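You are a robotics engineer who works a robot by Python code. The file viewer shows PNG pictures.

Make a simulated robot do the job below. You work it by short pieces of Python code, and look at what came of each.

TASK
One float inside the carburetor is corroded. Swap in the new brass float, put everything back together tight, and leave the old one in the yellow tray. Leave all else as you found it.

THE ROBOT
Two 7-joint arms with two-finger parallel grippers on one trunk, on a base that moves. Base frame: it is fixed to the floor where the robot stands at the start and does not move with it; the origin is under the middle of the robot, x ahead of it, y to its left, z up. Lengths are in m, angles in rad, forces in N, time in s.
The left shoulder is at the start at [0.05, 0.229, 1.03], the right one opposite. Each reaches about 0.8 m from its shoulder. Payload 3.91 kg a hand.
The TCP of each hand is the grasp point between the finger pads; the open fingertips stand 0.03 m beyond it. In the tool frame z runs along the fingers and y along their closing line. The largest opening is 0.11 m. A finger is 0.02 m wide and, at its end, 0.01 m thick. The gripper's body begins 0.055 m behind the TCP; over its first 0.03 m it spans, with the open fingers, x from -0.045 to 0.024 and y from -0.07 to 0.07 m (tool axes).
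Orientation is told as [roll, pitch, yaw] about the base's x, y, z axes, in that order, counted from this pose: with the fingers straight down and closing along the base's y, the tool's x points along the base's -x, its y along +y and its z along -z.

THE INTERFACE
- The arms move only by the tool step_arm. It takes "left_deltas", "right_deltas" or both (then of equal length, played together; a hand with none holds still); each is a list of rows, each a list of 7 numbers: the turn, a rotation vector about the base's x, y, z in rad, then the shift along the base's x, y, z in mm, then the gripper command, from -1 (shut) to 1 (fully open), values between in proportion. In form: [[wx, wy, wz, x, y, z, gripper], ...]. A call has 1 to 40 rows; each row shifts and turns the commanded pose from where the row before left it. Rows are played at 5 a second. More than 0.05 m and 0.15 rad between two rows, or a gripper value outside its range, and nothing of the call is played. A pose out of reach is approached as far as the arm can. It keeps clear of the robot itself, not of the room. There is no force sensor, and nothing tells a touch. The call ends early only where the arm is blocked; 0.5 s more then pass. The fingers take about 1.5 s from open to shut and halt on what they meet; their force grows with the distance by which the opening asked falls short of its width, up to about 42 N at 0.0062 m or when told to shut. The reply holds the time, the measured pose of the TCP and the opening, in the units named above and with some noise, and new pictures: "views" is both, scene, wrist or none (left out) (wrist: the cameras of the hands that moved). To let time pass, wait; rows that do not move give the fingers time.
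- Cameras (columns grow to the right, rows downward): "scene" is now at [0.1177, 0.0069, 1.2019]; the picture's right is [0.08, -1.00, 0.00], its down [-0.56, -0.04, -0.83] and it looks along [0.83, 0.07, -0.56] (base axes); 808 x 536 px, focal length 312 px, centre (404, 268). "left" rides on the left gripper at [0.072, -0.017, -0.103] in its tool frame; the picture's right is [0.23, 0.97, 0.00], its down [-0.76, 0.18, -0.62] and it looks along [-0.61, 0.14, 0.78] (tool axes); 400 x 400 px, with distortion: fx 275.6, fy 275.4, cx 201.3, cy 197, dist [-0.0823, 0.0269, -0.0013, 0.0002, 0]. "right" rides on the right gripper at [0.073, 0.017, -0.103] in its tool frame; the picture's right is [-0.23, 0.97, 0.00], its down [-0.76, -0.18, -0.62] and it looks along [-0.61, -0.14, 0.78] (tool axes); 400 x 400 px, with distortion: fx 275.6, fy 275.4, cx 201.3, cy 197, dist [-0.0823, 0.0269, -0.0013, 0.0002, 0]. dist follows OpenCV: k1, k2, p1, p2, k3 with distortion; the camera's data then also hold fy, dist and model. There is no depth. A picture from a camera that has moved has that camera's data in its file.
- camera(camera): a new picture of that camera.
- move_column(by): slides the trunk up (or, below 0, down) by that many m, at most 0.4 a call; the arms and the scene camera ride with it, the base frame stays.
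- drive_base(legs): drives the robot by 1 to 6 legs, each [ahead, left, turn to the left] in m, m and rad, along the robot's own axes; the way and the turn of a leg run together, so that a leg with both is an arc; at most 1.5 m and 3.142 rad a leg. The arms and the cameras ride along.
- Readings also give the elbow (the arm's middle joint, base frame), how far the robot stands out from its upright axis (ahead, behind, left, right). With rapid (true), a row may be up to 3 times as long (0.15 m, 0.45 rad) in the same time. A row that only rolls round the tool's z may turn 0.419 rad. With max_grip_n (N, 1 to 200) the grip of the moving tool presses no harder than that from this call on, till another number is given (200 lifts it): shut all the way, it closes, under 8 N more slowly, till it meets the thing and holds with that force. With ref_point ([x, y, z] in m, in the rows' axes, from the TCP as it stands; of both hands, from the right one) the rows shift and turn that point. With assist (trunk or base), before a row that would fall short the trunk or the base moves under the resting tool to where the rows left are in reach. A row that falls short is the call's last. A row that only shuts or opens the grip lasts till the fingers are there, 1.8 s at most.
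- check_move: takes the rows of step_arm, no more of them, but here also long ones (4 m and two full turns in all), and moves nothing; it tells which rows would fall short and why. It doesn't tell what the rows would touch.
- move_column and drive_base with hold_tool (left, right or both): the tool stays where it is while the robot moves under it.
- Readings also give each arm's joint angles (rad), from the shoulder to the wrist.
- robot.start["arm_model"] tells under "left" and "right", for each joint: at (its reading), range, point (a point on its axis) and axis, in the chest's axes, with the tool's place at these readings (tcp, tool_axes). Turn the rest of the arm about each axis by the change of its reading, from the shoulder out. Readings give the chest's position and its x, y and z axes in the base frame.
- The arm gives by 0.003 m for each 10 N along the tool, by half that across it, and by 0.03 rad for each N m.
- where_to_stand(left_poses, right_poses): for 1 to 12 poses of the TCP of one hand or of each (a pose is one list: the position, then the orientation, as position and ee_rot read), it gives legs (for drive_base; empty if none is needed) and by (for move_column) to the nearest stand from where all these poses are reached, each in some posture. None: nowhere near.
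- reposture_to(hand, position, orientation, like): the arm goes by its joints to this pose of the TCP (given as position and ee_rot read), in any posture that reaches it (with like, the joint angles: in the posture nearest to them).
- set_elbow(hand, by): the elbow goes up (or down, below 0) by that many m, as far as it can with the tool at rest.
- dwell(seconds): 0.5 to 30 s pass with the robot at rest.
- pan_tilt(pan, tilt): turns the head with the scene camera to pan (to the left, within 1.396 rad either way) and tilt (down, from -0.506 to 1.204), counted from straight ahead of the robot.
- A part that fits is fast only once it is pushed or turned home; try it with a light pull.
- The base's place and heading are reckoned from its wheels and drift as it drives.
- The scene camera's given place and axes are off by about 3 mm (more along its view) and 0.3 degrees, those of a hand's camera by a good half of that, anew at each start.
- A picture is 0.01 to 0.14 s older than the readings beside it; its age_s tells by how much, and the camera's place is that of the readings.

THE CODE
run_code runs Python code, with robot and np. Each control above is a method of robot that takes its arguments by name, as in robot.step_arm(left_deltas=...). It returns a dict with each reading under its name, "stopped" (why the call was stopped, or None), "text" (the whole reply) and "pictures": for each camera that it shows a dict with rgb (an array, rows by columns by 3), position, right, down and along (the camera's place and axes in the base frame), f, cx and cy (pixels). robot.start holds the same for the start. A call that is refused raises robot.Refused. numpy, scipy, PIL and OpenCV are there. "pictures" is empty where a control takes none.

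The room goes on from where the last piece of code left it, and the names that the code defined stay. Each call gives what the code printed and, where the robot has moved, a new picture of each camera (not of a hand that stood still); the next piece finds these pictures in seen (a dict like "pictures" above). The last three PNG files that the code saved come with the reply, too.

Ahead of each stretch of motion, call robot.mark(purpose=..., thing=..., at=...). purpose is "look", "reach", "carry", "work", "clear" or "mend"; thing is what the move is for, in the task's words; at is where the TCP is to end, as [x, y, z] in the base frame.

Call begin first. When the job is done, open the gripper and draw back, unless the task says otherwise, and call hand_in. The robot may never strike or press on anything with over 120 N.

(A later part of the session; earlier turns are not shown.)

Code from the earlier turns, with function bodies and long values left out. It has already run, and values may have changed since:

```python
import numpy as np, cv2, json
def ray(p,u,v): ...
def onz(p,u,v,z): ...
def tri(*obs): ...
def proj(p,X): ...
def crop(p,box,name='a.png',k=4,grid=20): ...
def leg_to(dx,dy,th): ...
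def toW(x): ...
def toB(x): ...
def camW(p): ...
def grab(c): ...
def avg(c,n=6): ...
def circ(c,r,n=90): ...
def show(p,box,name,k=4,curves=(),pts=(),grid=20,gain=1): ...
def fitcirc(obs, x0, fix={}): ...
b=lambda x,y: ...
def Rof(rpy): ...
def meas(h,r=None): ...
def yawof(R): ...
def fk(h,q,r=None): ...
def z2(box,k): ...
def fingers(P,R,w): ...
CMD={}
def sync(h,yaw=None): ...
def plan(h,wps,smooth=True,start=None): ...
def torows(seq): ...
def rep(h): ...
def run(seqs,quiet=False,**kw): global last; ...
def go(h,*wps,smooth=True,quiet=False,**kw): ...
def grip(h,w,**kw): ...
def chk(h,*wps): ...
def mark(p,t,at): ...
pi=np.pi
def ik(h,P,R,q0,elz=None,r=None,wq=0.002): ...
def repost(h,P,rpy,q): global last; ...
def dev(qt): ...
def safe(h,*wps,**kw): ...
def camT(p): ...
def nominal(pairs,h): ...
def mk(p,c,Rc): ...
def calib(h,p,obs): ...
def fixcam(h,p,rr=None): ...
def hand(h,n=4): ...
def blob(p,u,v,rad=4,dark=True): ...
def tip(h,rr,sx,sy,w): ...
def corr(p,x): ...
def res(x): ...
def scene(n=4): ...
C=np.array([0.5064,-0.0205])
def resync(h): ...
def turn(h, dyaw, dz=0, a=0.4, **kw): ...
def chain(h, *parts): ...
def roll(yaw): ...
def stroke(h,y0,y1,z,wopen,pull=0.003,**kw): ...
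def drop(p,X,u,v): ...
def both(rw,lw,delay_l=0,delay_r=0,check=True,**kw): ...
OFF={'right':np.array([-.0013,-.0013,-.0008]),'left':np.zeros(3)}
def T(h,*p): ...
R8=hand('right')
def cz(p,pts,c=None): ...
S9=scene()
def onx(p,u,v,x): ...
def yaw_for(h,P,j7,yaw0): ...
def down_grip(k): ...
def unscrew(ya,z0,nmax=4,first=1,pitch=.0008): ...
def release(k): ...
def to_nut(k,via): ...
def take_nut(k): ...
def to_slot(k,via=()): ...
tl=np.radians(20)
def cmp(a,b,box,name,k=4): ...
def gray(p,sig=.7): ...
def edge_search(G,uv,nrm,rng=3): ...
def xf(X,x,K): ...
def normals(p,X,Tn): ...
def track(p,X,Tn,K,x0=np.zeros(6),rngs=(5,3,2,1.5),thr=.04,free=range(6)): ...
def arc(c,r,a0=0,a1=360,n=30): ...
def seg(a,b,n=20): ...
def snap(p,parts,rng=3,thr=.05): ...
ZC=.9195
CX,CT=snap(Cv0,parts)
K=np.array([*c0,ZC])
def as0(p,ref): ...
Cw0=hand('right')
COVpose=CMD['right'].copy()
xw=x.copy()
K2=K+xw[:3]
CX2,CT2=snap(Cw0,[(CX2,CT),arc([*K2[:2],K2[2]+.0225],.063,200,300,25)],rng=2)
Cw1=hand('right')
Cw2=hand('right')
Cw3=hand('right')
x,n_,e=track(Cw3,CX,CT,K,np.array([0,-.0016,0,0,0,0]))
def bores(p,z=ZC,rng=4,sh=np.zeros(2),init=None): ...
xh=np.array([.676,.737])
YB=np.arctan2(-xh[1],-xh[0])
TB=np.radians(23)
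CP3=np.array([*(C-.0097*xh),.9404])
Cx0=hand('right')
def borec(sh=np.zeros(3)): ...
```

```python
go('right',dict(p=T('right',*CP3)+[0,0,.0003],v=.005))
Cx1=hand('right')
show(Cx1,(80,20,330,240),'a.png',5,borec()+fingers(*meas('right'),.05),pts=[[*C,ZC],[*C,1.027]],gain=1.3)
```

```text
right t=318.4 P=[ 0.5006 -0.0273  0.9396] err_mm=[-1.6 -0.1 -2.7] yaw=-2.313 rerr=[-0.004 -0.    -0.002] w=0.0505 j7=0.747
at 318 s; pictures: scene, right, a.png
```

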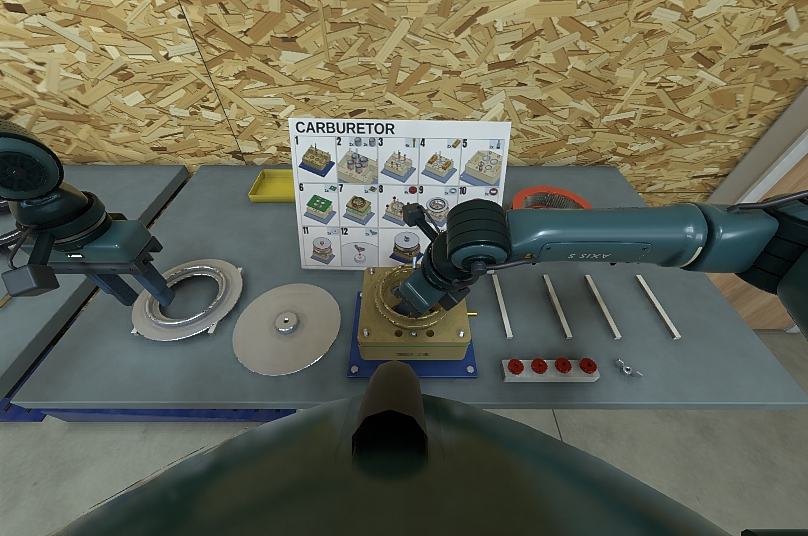

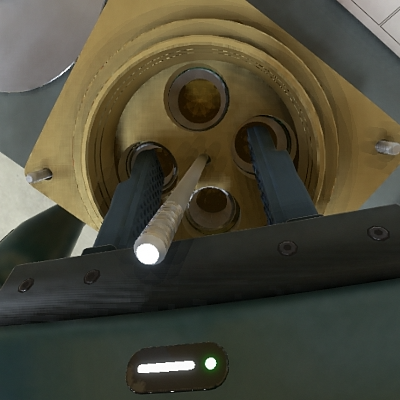

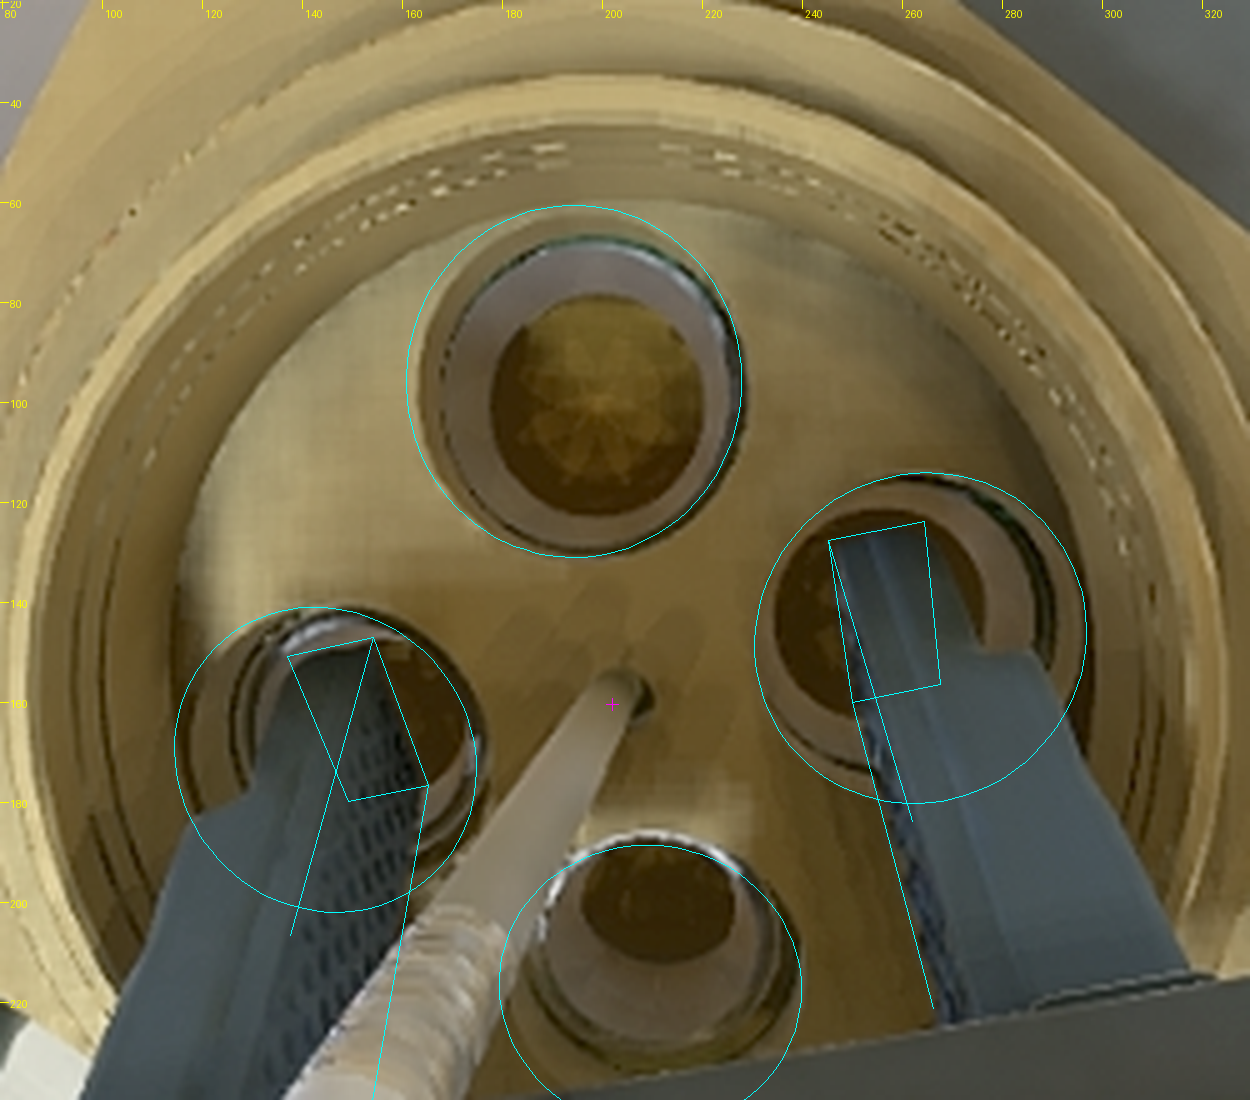

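```python
COVpose=CMD['right'].copy()
sh=np.array([.0007,-.0004]); zx=z2((80,20),5)
a_=onz(Cx1,20,170,ZC)
parts=[arc([*(C+sh+[.024,.022]),ZC],.0166,0,360,36),arc([*(C+sh+[-.024,-.022]),ZC],.0166,-40,130,16),arc([*(C+sh+[.024,-.022]),ZC],.0166,20,170,12),
  arc([*(C+sh),.948],.0505,-30,120,30),arc([*(C+sh),.948],.0542,-30,120,30),arc([*(C+sh),.942],.063,-40,20,12),
  seg([*(C+sh+[-.055,.085]),ZC],[*(C+sh+[.035,.085]),ZC],30),seg([*(C+sh+[.075,-.055]),ZC],[*(C+sh+[.075,.035]),ZC],30),
  seg([*(C+sh+[-.075,.03]),ZC],[*(C+sh+[-.075,.065]),ZC],10),seg([*(C+sh+[.03,-.085]),ZC],[*(C+sh+[.06,-.085]),ZC],10)]
CX3,CT3=snap(Cx1,parts,rng=3); K3=np.array([*(C+sh),ZC])
grip('right',0.)
Cx2=hand('right'); print(track(as0(Cx2,Cx1),CX3,CT3,K3))
mark('carry','carburetor cover',[.555,-.262,.86])
go('right',dict(d=[0,0,.011],v=.003))
Cx3=hand('right'); x,n_,e=track(as0(Cx3,Cx1),CX3,CT3,K3); print(x,n_,e)
show(as0(Cx3,Cx1),(0,0,400,250),'b.png',3.2,pts=xf(CX3,x,K3))
show(scene(),(330,230,500,380),'c.png',7,grid=10)
```

```text
right t=319.8 P=[ 0.5004 -0.0274  0.9394] err_mm=[-1.7 -0.3 -2.9] yaw=-2.313 rerr=[-0.007  0.002  0.004] w=0.0371 j7=0.742 
(array([ 0.0005,  0.0005,  0.0008, -0.0102, -0.0118,  0.0043]), 96, 0.26262098461309913)
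right t=321.3 P=[ 0.4999 -0.0279  0.9523] err_mm=[-2.2 -0.7 -1. ] yaw=-2.313 rerr=[-0.007  0.005  0.004] w=0.0365 j7=0.74 
[ 0.0013  0.0004 -0.0044 -0.0382 -0.0025  0.0057] 82 0.36281375533517873
at 321 s; pictures: scene, right, b.png, c.png
```

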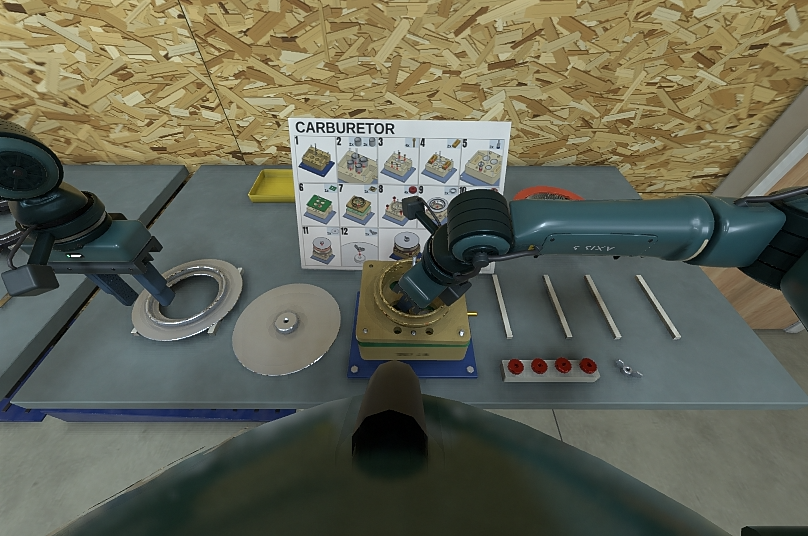

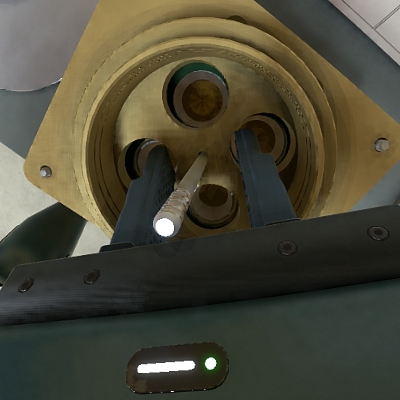

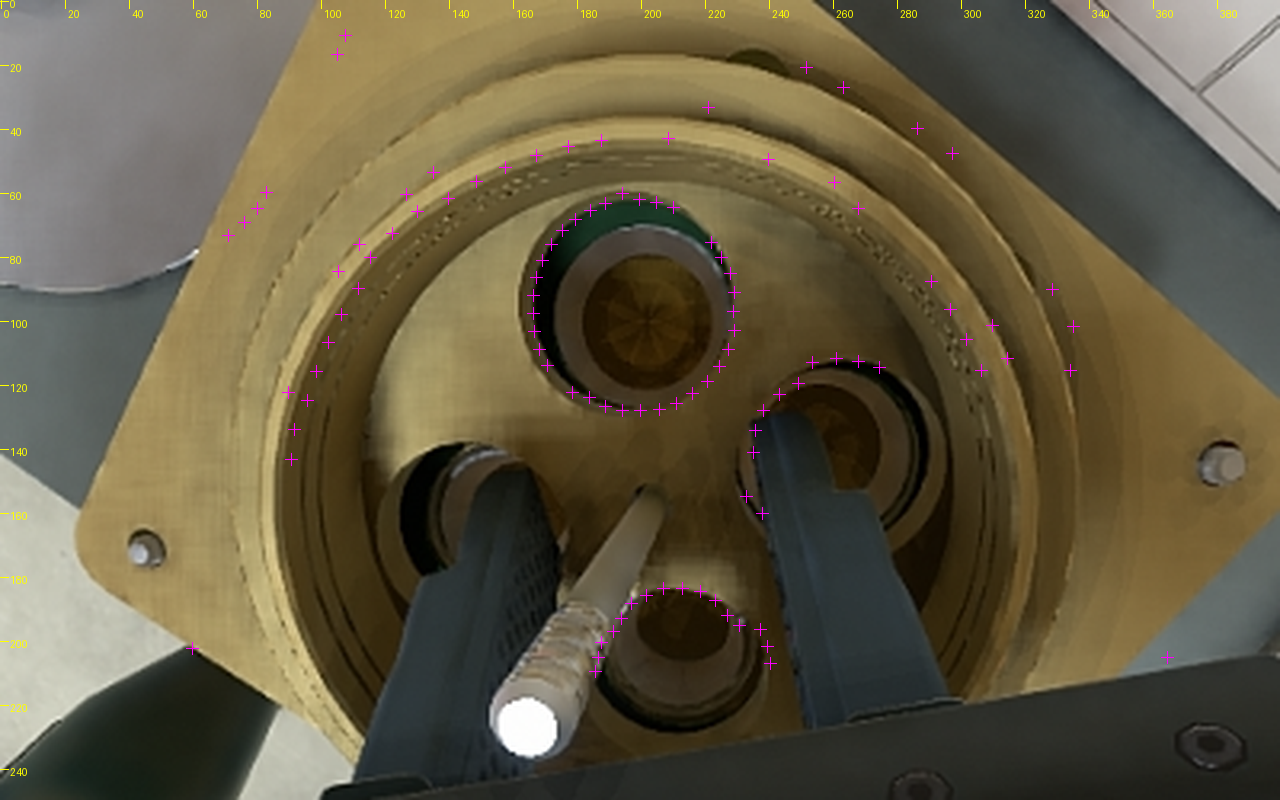

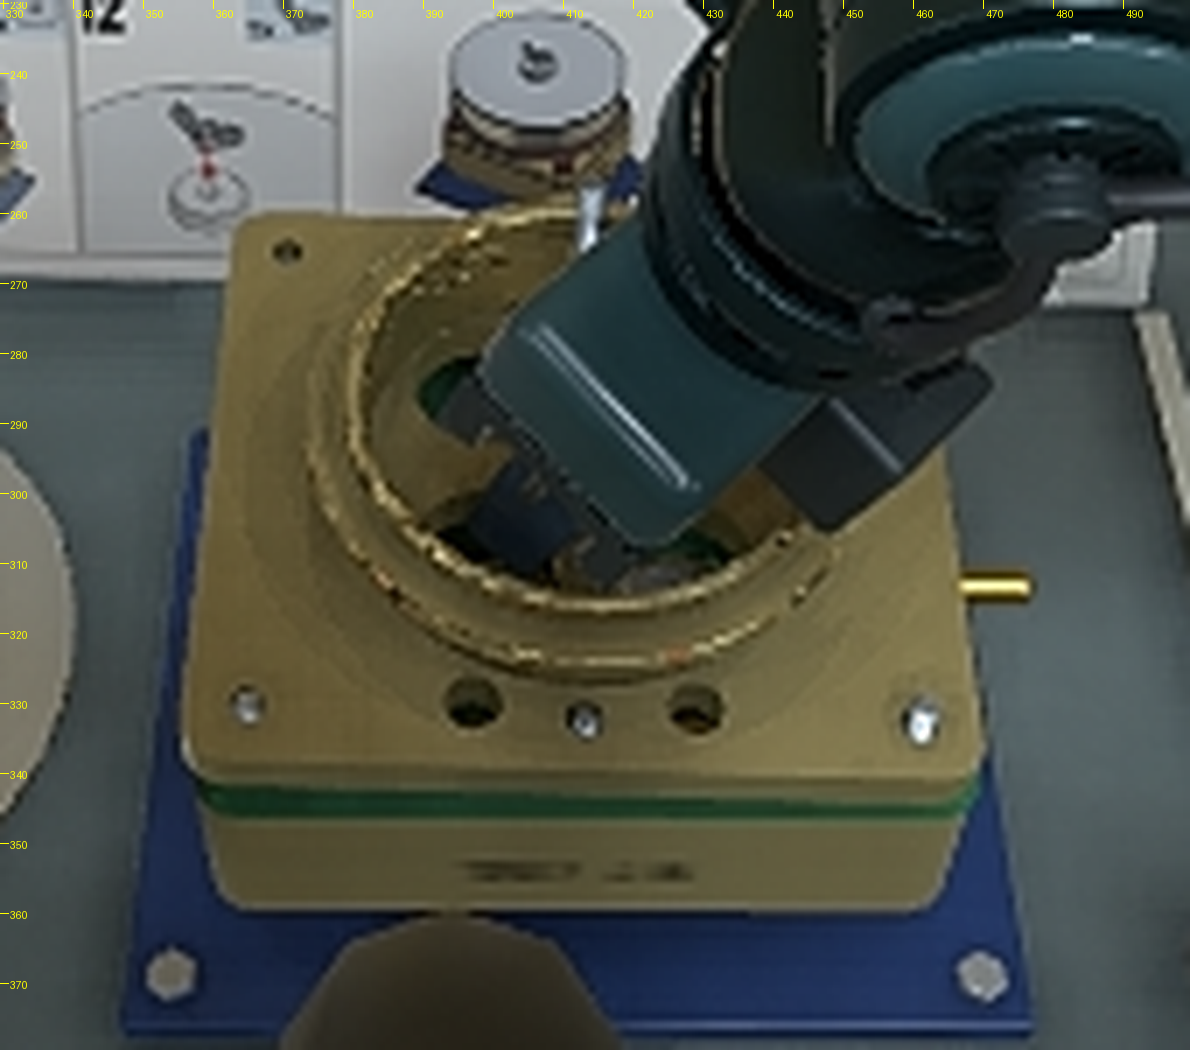

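```python
TB2=np.radians(4.5)
CP4=np.array([C[0]-.024+.0005-.03*np.sin(TB2),C[1],.9095+.03*np.cos(TB2)])
mark('mend','carburetor cover',CP4)
run({'right':chain('right',[dict(p=COVpose[:3],v=.004)],('g',.05))})
OFF['right']=np.array([-.002,-.0003,-.0018])
safe('right',dict(z=.955,v=.008),dict(z=.987,v=.02),dict(p=T('right',CP4[0],CP4[1],.987),yaw=-pi,pitch=TB2,w=.033),dict(p=T('right',*CP4)+[0,0,.03],v=.012))
Cy0=hand('right')
show(Cy0,(80,0,330,240),'a.png',5,borec()+fingers(*meas('right'),.033),pts=[[*C,ZC],[*C,1.027]],gain=1.3)
```

```text
right t=323.4 P=[ 0.4994 -0.0283  0.9413] err_mm=[-2.7 -1.1 -1. ] yaw=-2.313 rerr=[-0.    -0.002  0.003] w=0.0503 j7=0.74 
right t=326.7 P=[ 0.4795 -0.0207  0.9707] err_mm=[-3.1 -0.5 -0.5] yaw=-3.142 rerr=[0.001 0.003 0.003] w=0.0329 j7=1.557
at 327 s; pictures: scene, right, a.png
```

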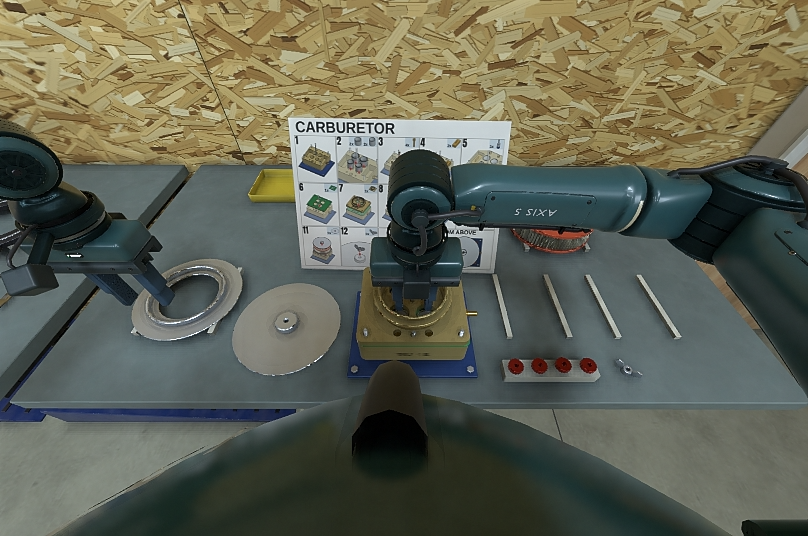

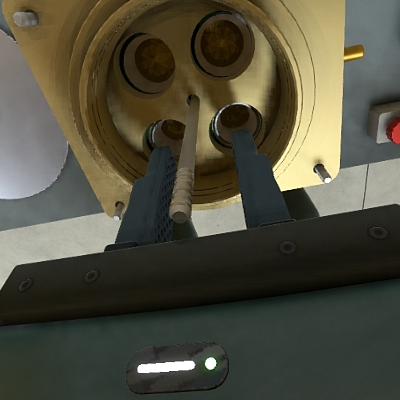

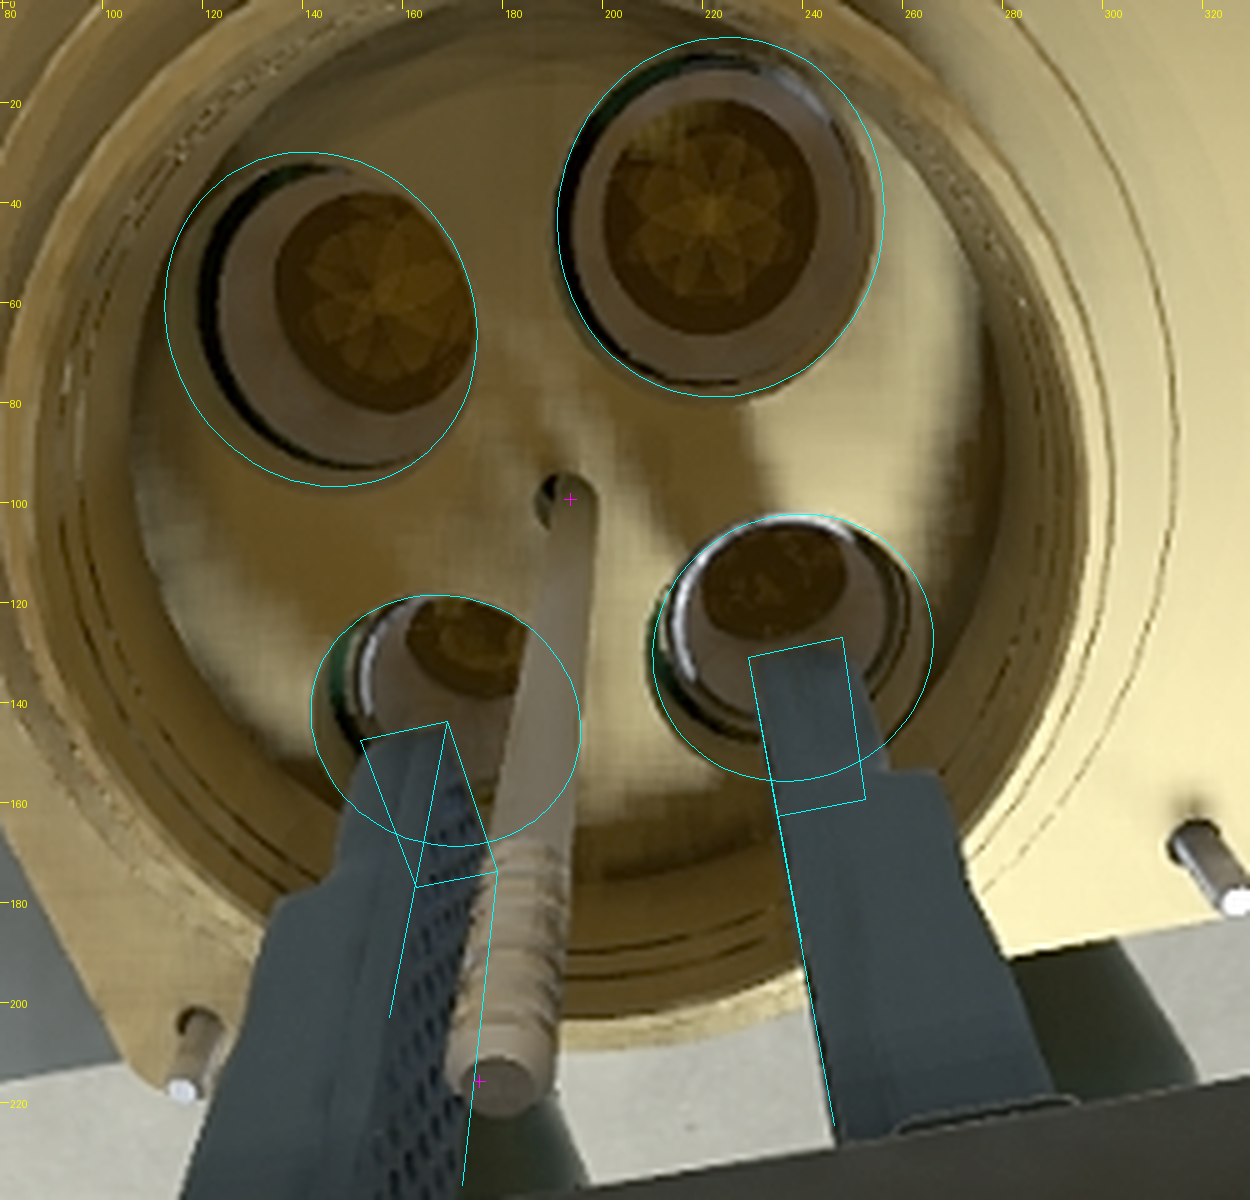

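```python
mark('reach','carburetor cover',CP4)
go('right',dict(p=T('right',*CP4)+[.0003,.0003,0],v=.007))
Cy1=hand('right'); COVpose=CMD['right'].copy()
assert meas('right')[0][2]<CP4[2]+.003
grip('right',0.)
Cy2=hand('right')
mark('carry','carburetor cover',[.535,-.255,.858])
go('right',dict(d=[0,0,.012],v=.003))
Cy3=hand('right')
show(Cy1,(0,0,400,260),'a.png',3.2,gain=1.3)
cmp(Cy1,Cy3,(0,0,400,260),'b.png',3.2)
show(scene(),(330,230,500,380),'c.png',7,grid=10)
```

```text
right t=328.4 P=[ 0.4804 -0.0201  0.94  ] err_mm=[-2.4 -0.2 -1.2] yaw=-3.142 rerr=[0.001 0.003 0.003] w=0.0329 j7=1.55 
right t=329.2 P=[ 0.4806 -0.02    0.9398] err_mm=[-2.2 -0.1 -1.4] yaw=-3.142 rerr=[0.001 0.003 0.003] w=0.0143 j7=1.55 
right t=330.9 P=[ 0.4799 -0.0203  0.9525] err_mm=[-3.  -0.4 -0.7] yaw=-3.142 rerr=[-0.001 -0.     0.003] w=0.0142 j7=1.553
at 331 s; pictures: scene, right, a.png, b.png, c.png
```

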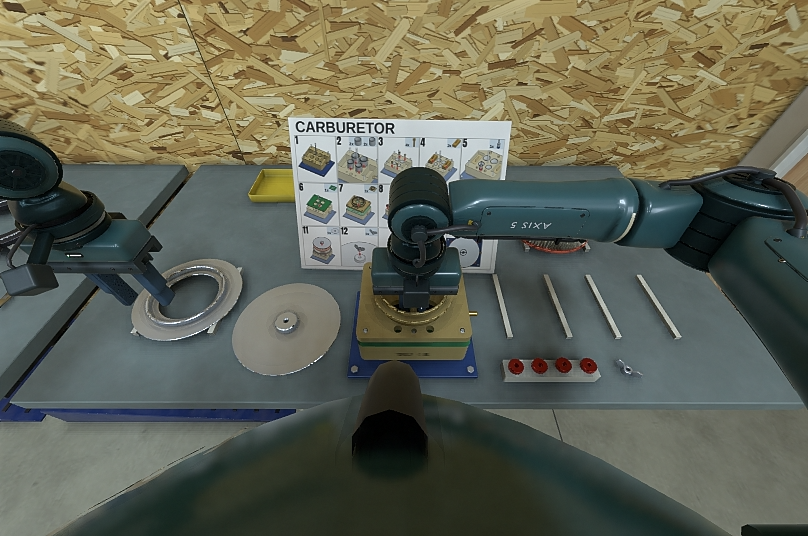

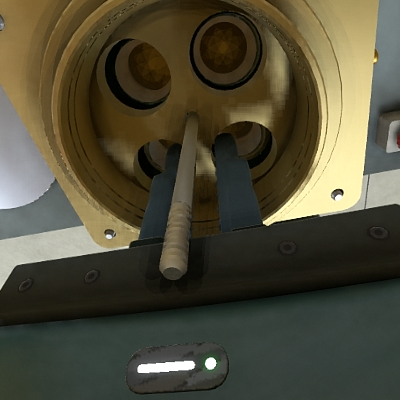

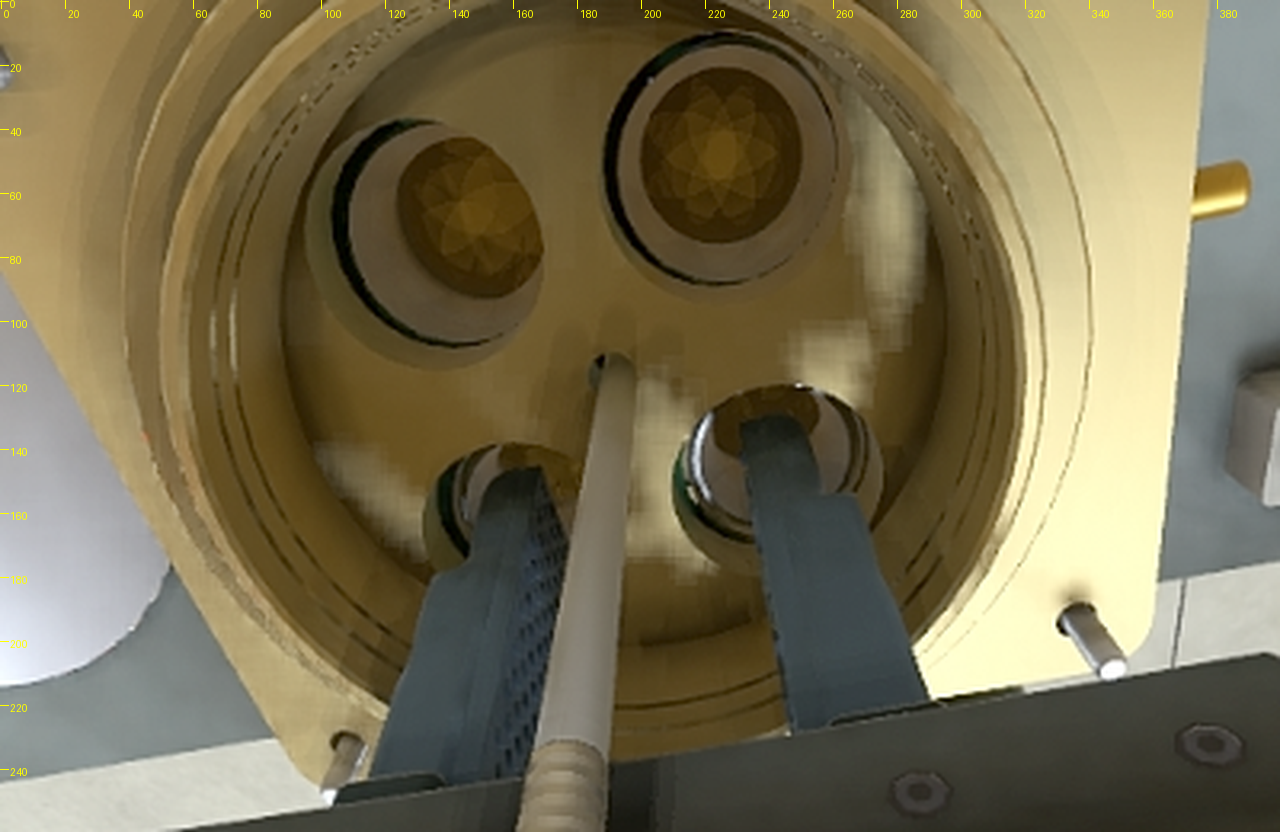

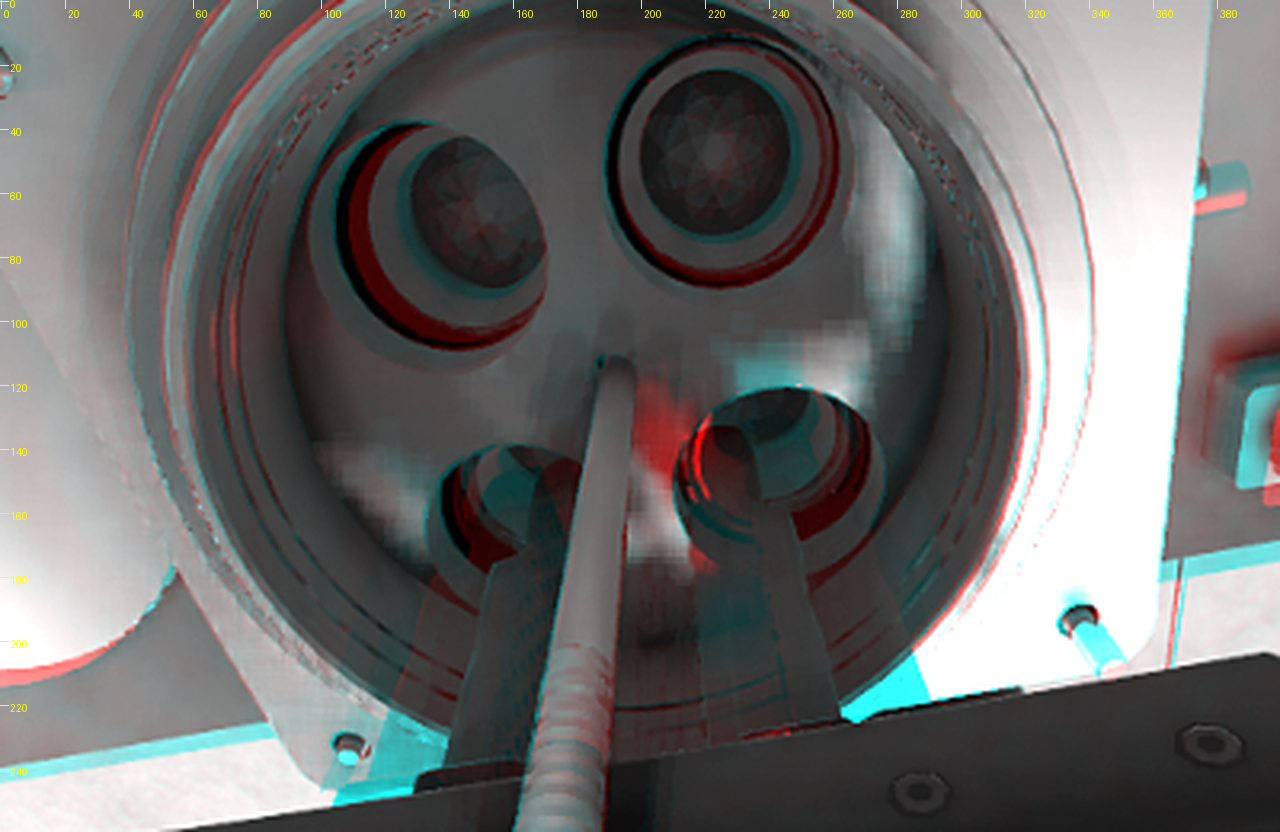

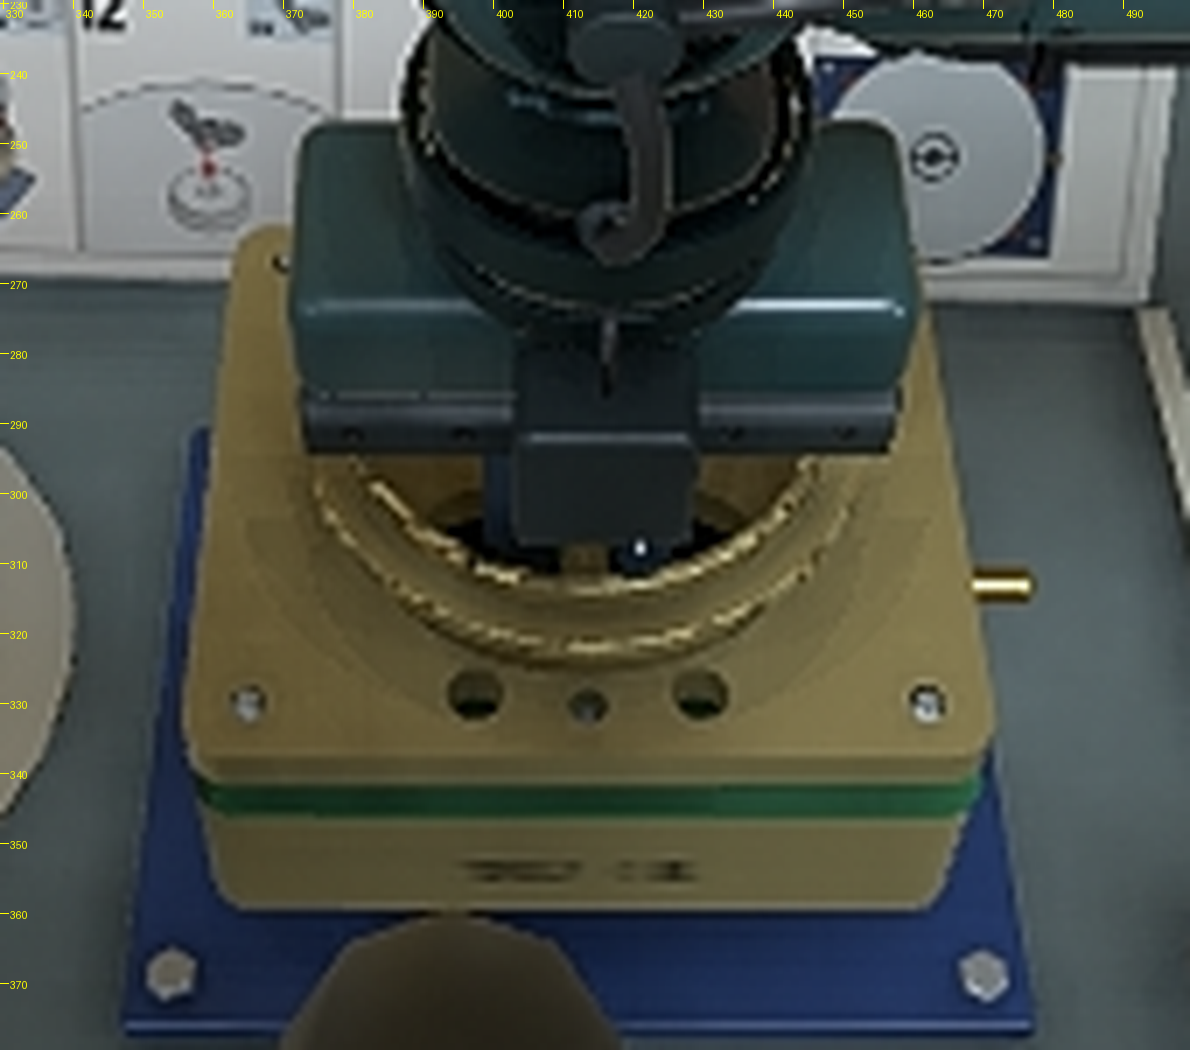

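```python
go('right',dict(z=.975,v=.006),dict(z=1.045,v=.012))
Cy4=hand('right')
go('right',dict(z=1.08,v=.01))
Cy5=hand('right')
cmp(Cy3,Cy4,(0,0,400,260),'a.png',3.2);cmp(Cy3,Cy5,(0,0,400,260),'b.png',3.2)
show(scene(),(310,170,520,380),'c.png',5.5,grid=10)
```

```text
right t=333.6 P=[ 0.4808 -0.0202  1.044 ] err_mm=[-2.  -0.3 -1. ] yaw=-3.142 rerr=[-0.001  0.002  0.003] w=0.0142 j7=1.562 
right t=335.0 P=[ 0.4816 -0.021   1.0789] err_mm=[-1.2 -1.1 -1.1] yaw=-3.142 rerr=[-0.001  0.002  0.003] w=0.0142 j7=1.56
at 335 s; pictures: scene, right, a.png, b.png, c.png
```

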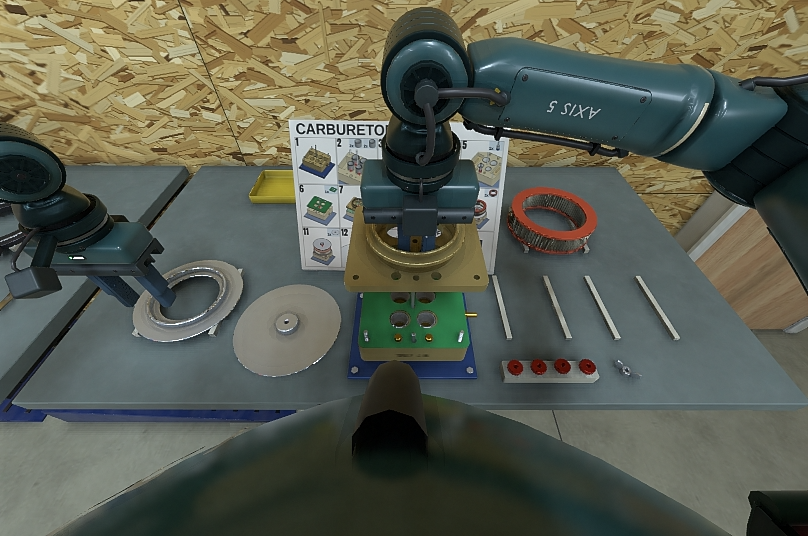

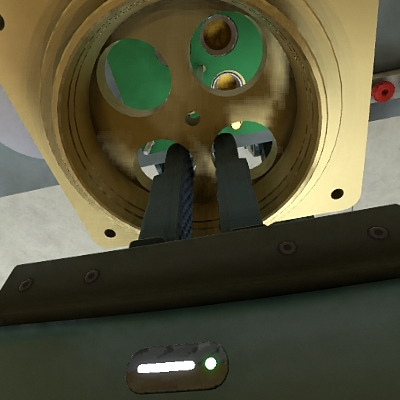

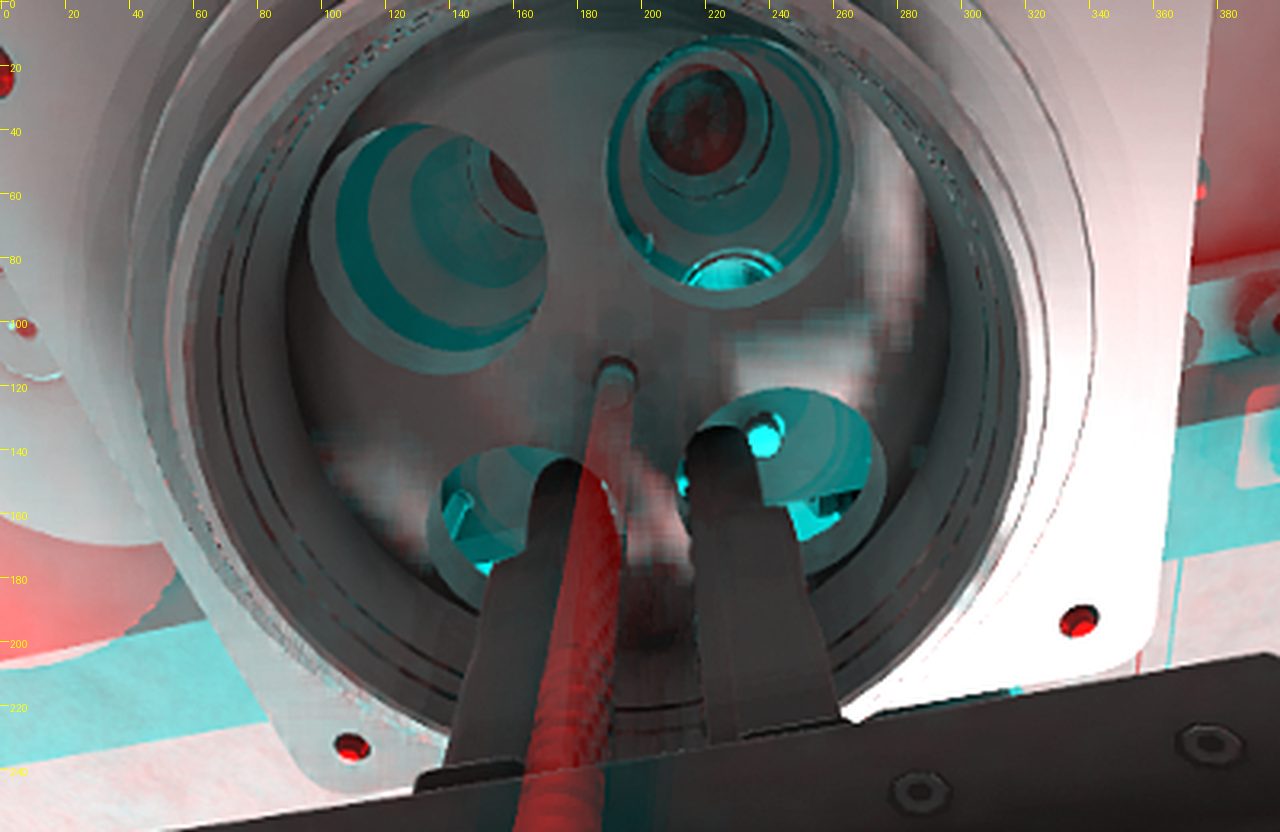

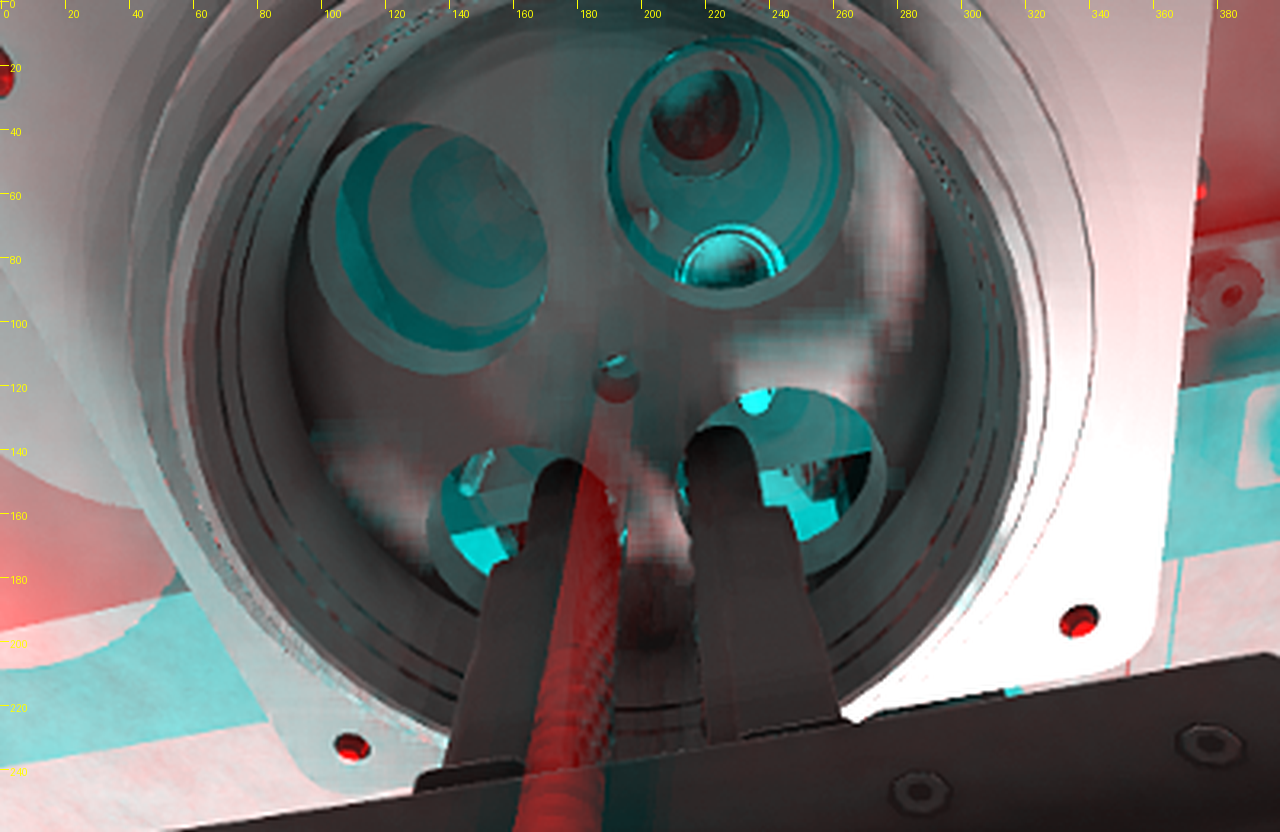

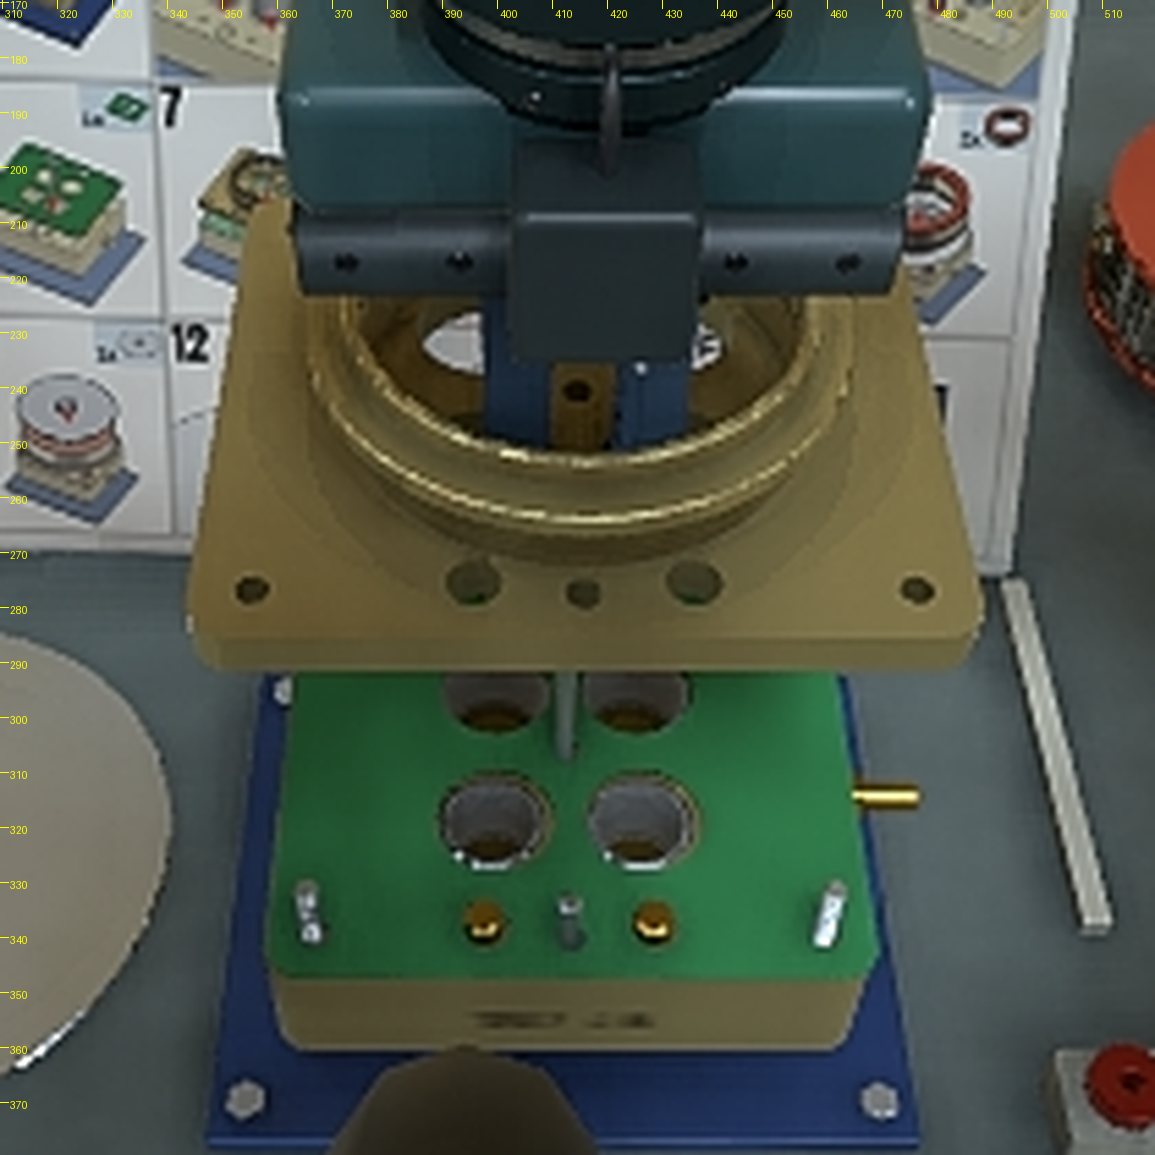

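```python
CR=T('right',.541,-.455,.862)
mark('carry','carburetor cover',[.541,-.455,.862])
safe('right',dict(p=[.49,-.14,1.085]),dict(p=[.53,-.39,1.0]),dict(p=CR+[0,0,.06]),dict(p=CR+[0,0,.012],v=.016),dict(p=CR+[0,0,.002],v=.004))
Cy6=hand('right');S11=scene(8)
show(S11,(340,245,490,375),'a.png',8,grid=10)
show(S11,(550,230,760,380),'b.png',5,grid=10)
cmp(Cy5,Cy6,(0,0,400,260),'c.png',3)
```

```text
right t=340.2 P=[ 0.5406 -0.4554  0.8646] err_mm=[-2.4 -0.7 -1.2] yaw=-3.142 rerr=[-0.     0.002  0.003] w=0.0142 j7=0.318
at 340 s; pictures: scene, right, a.png, b.png, c.png
```

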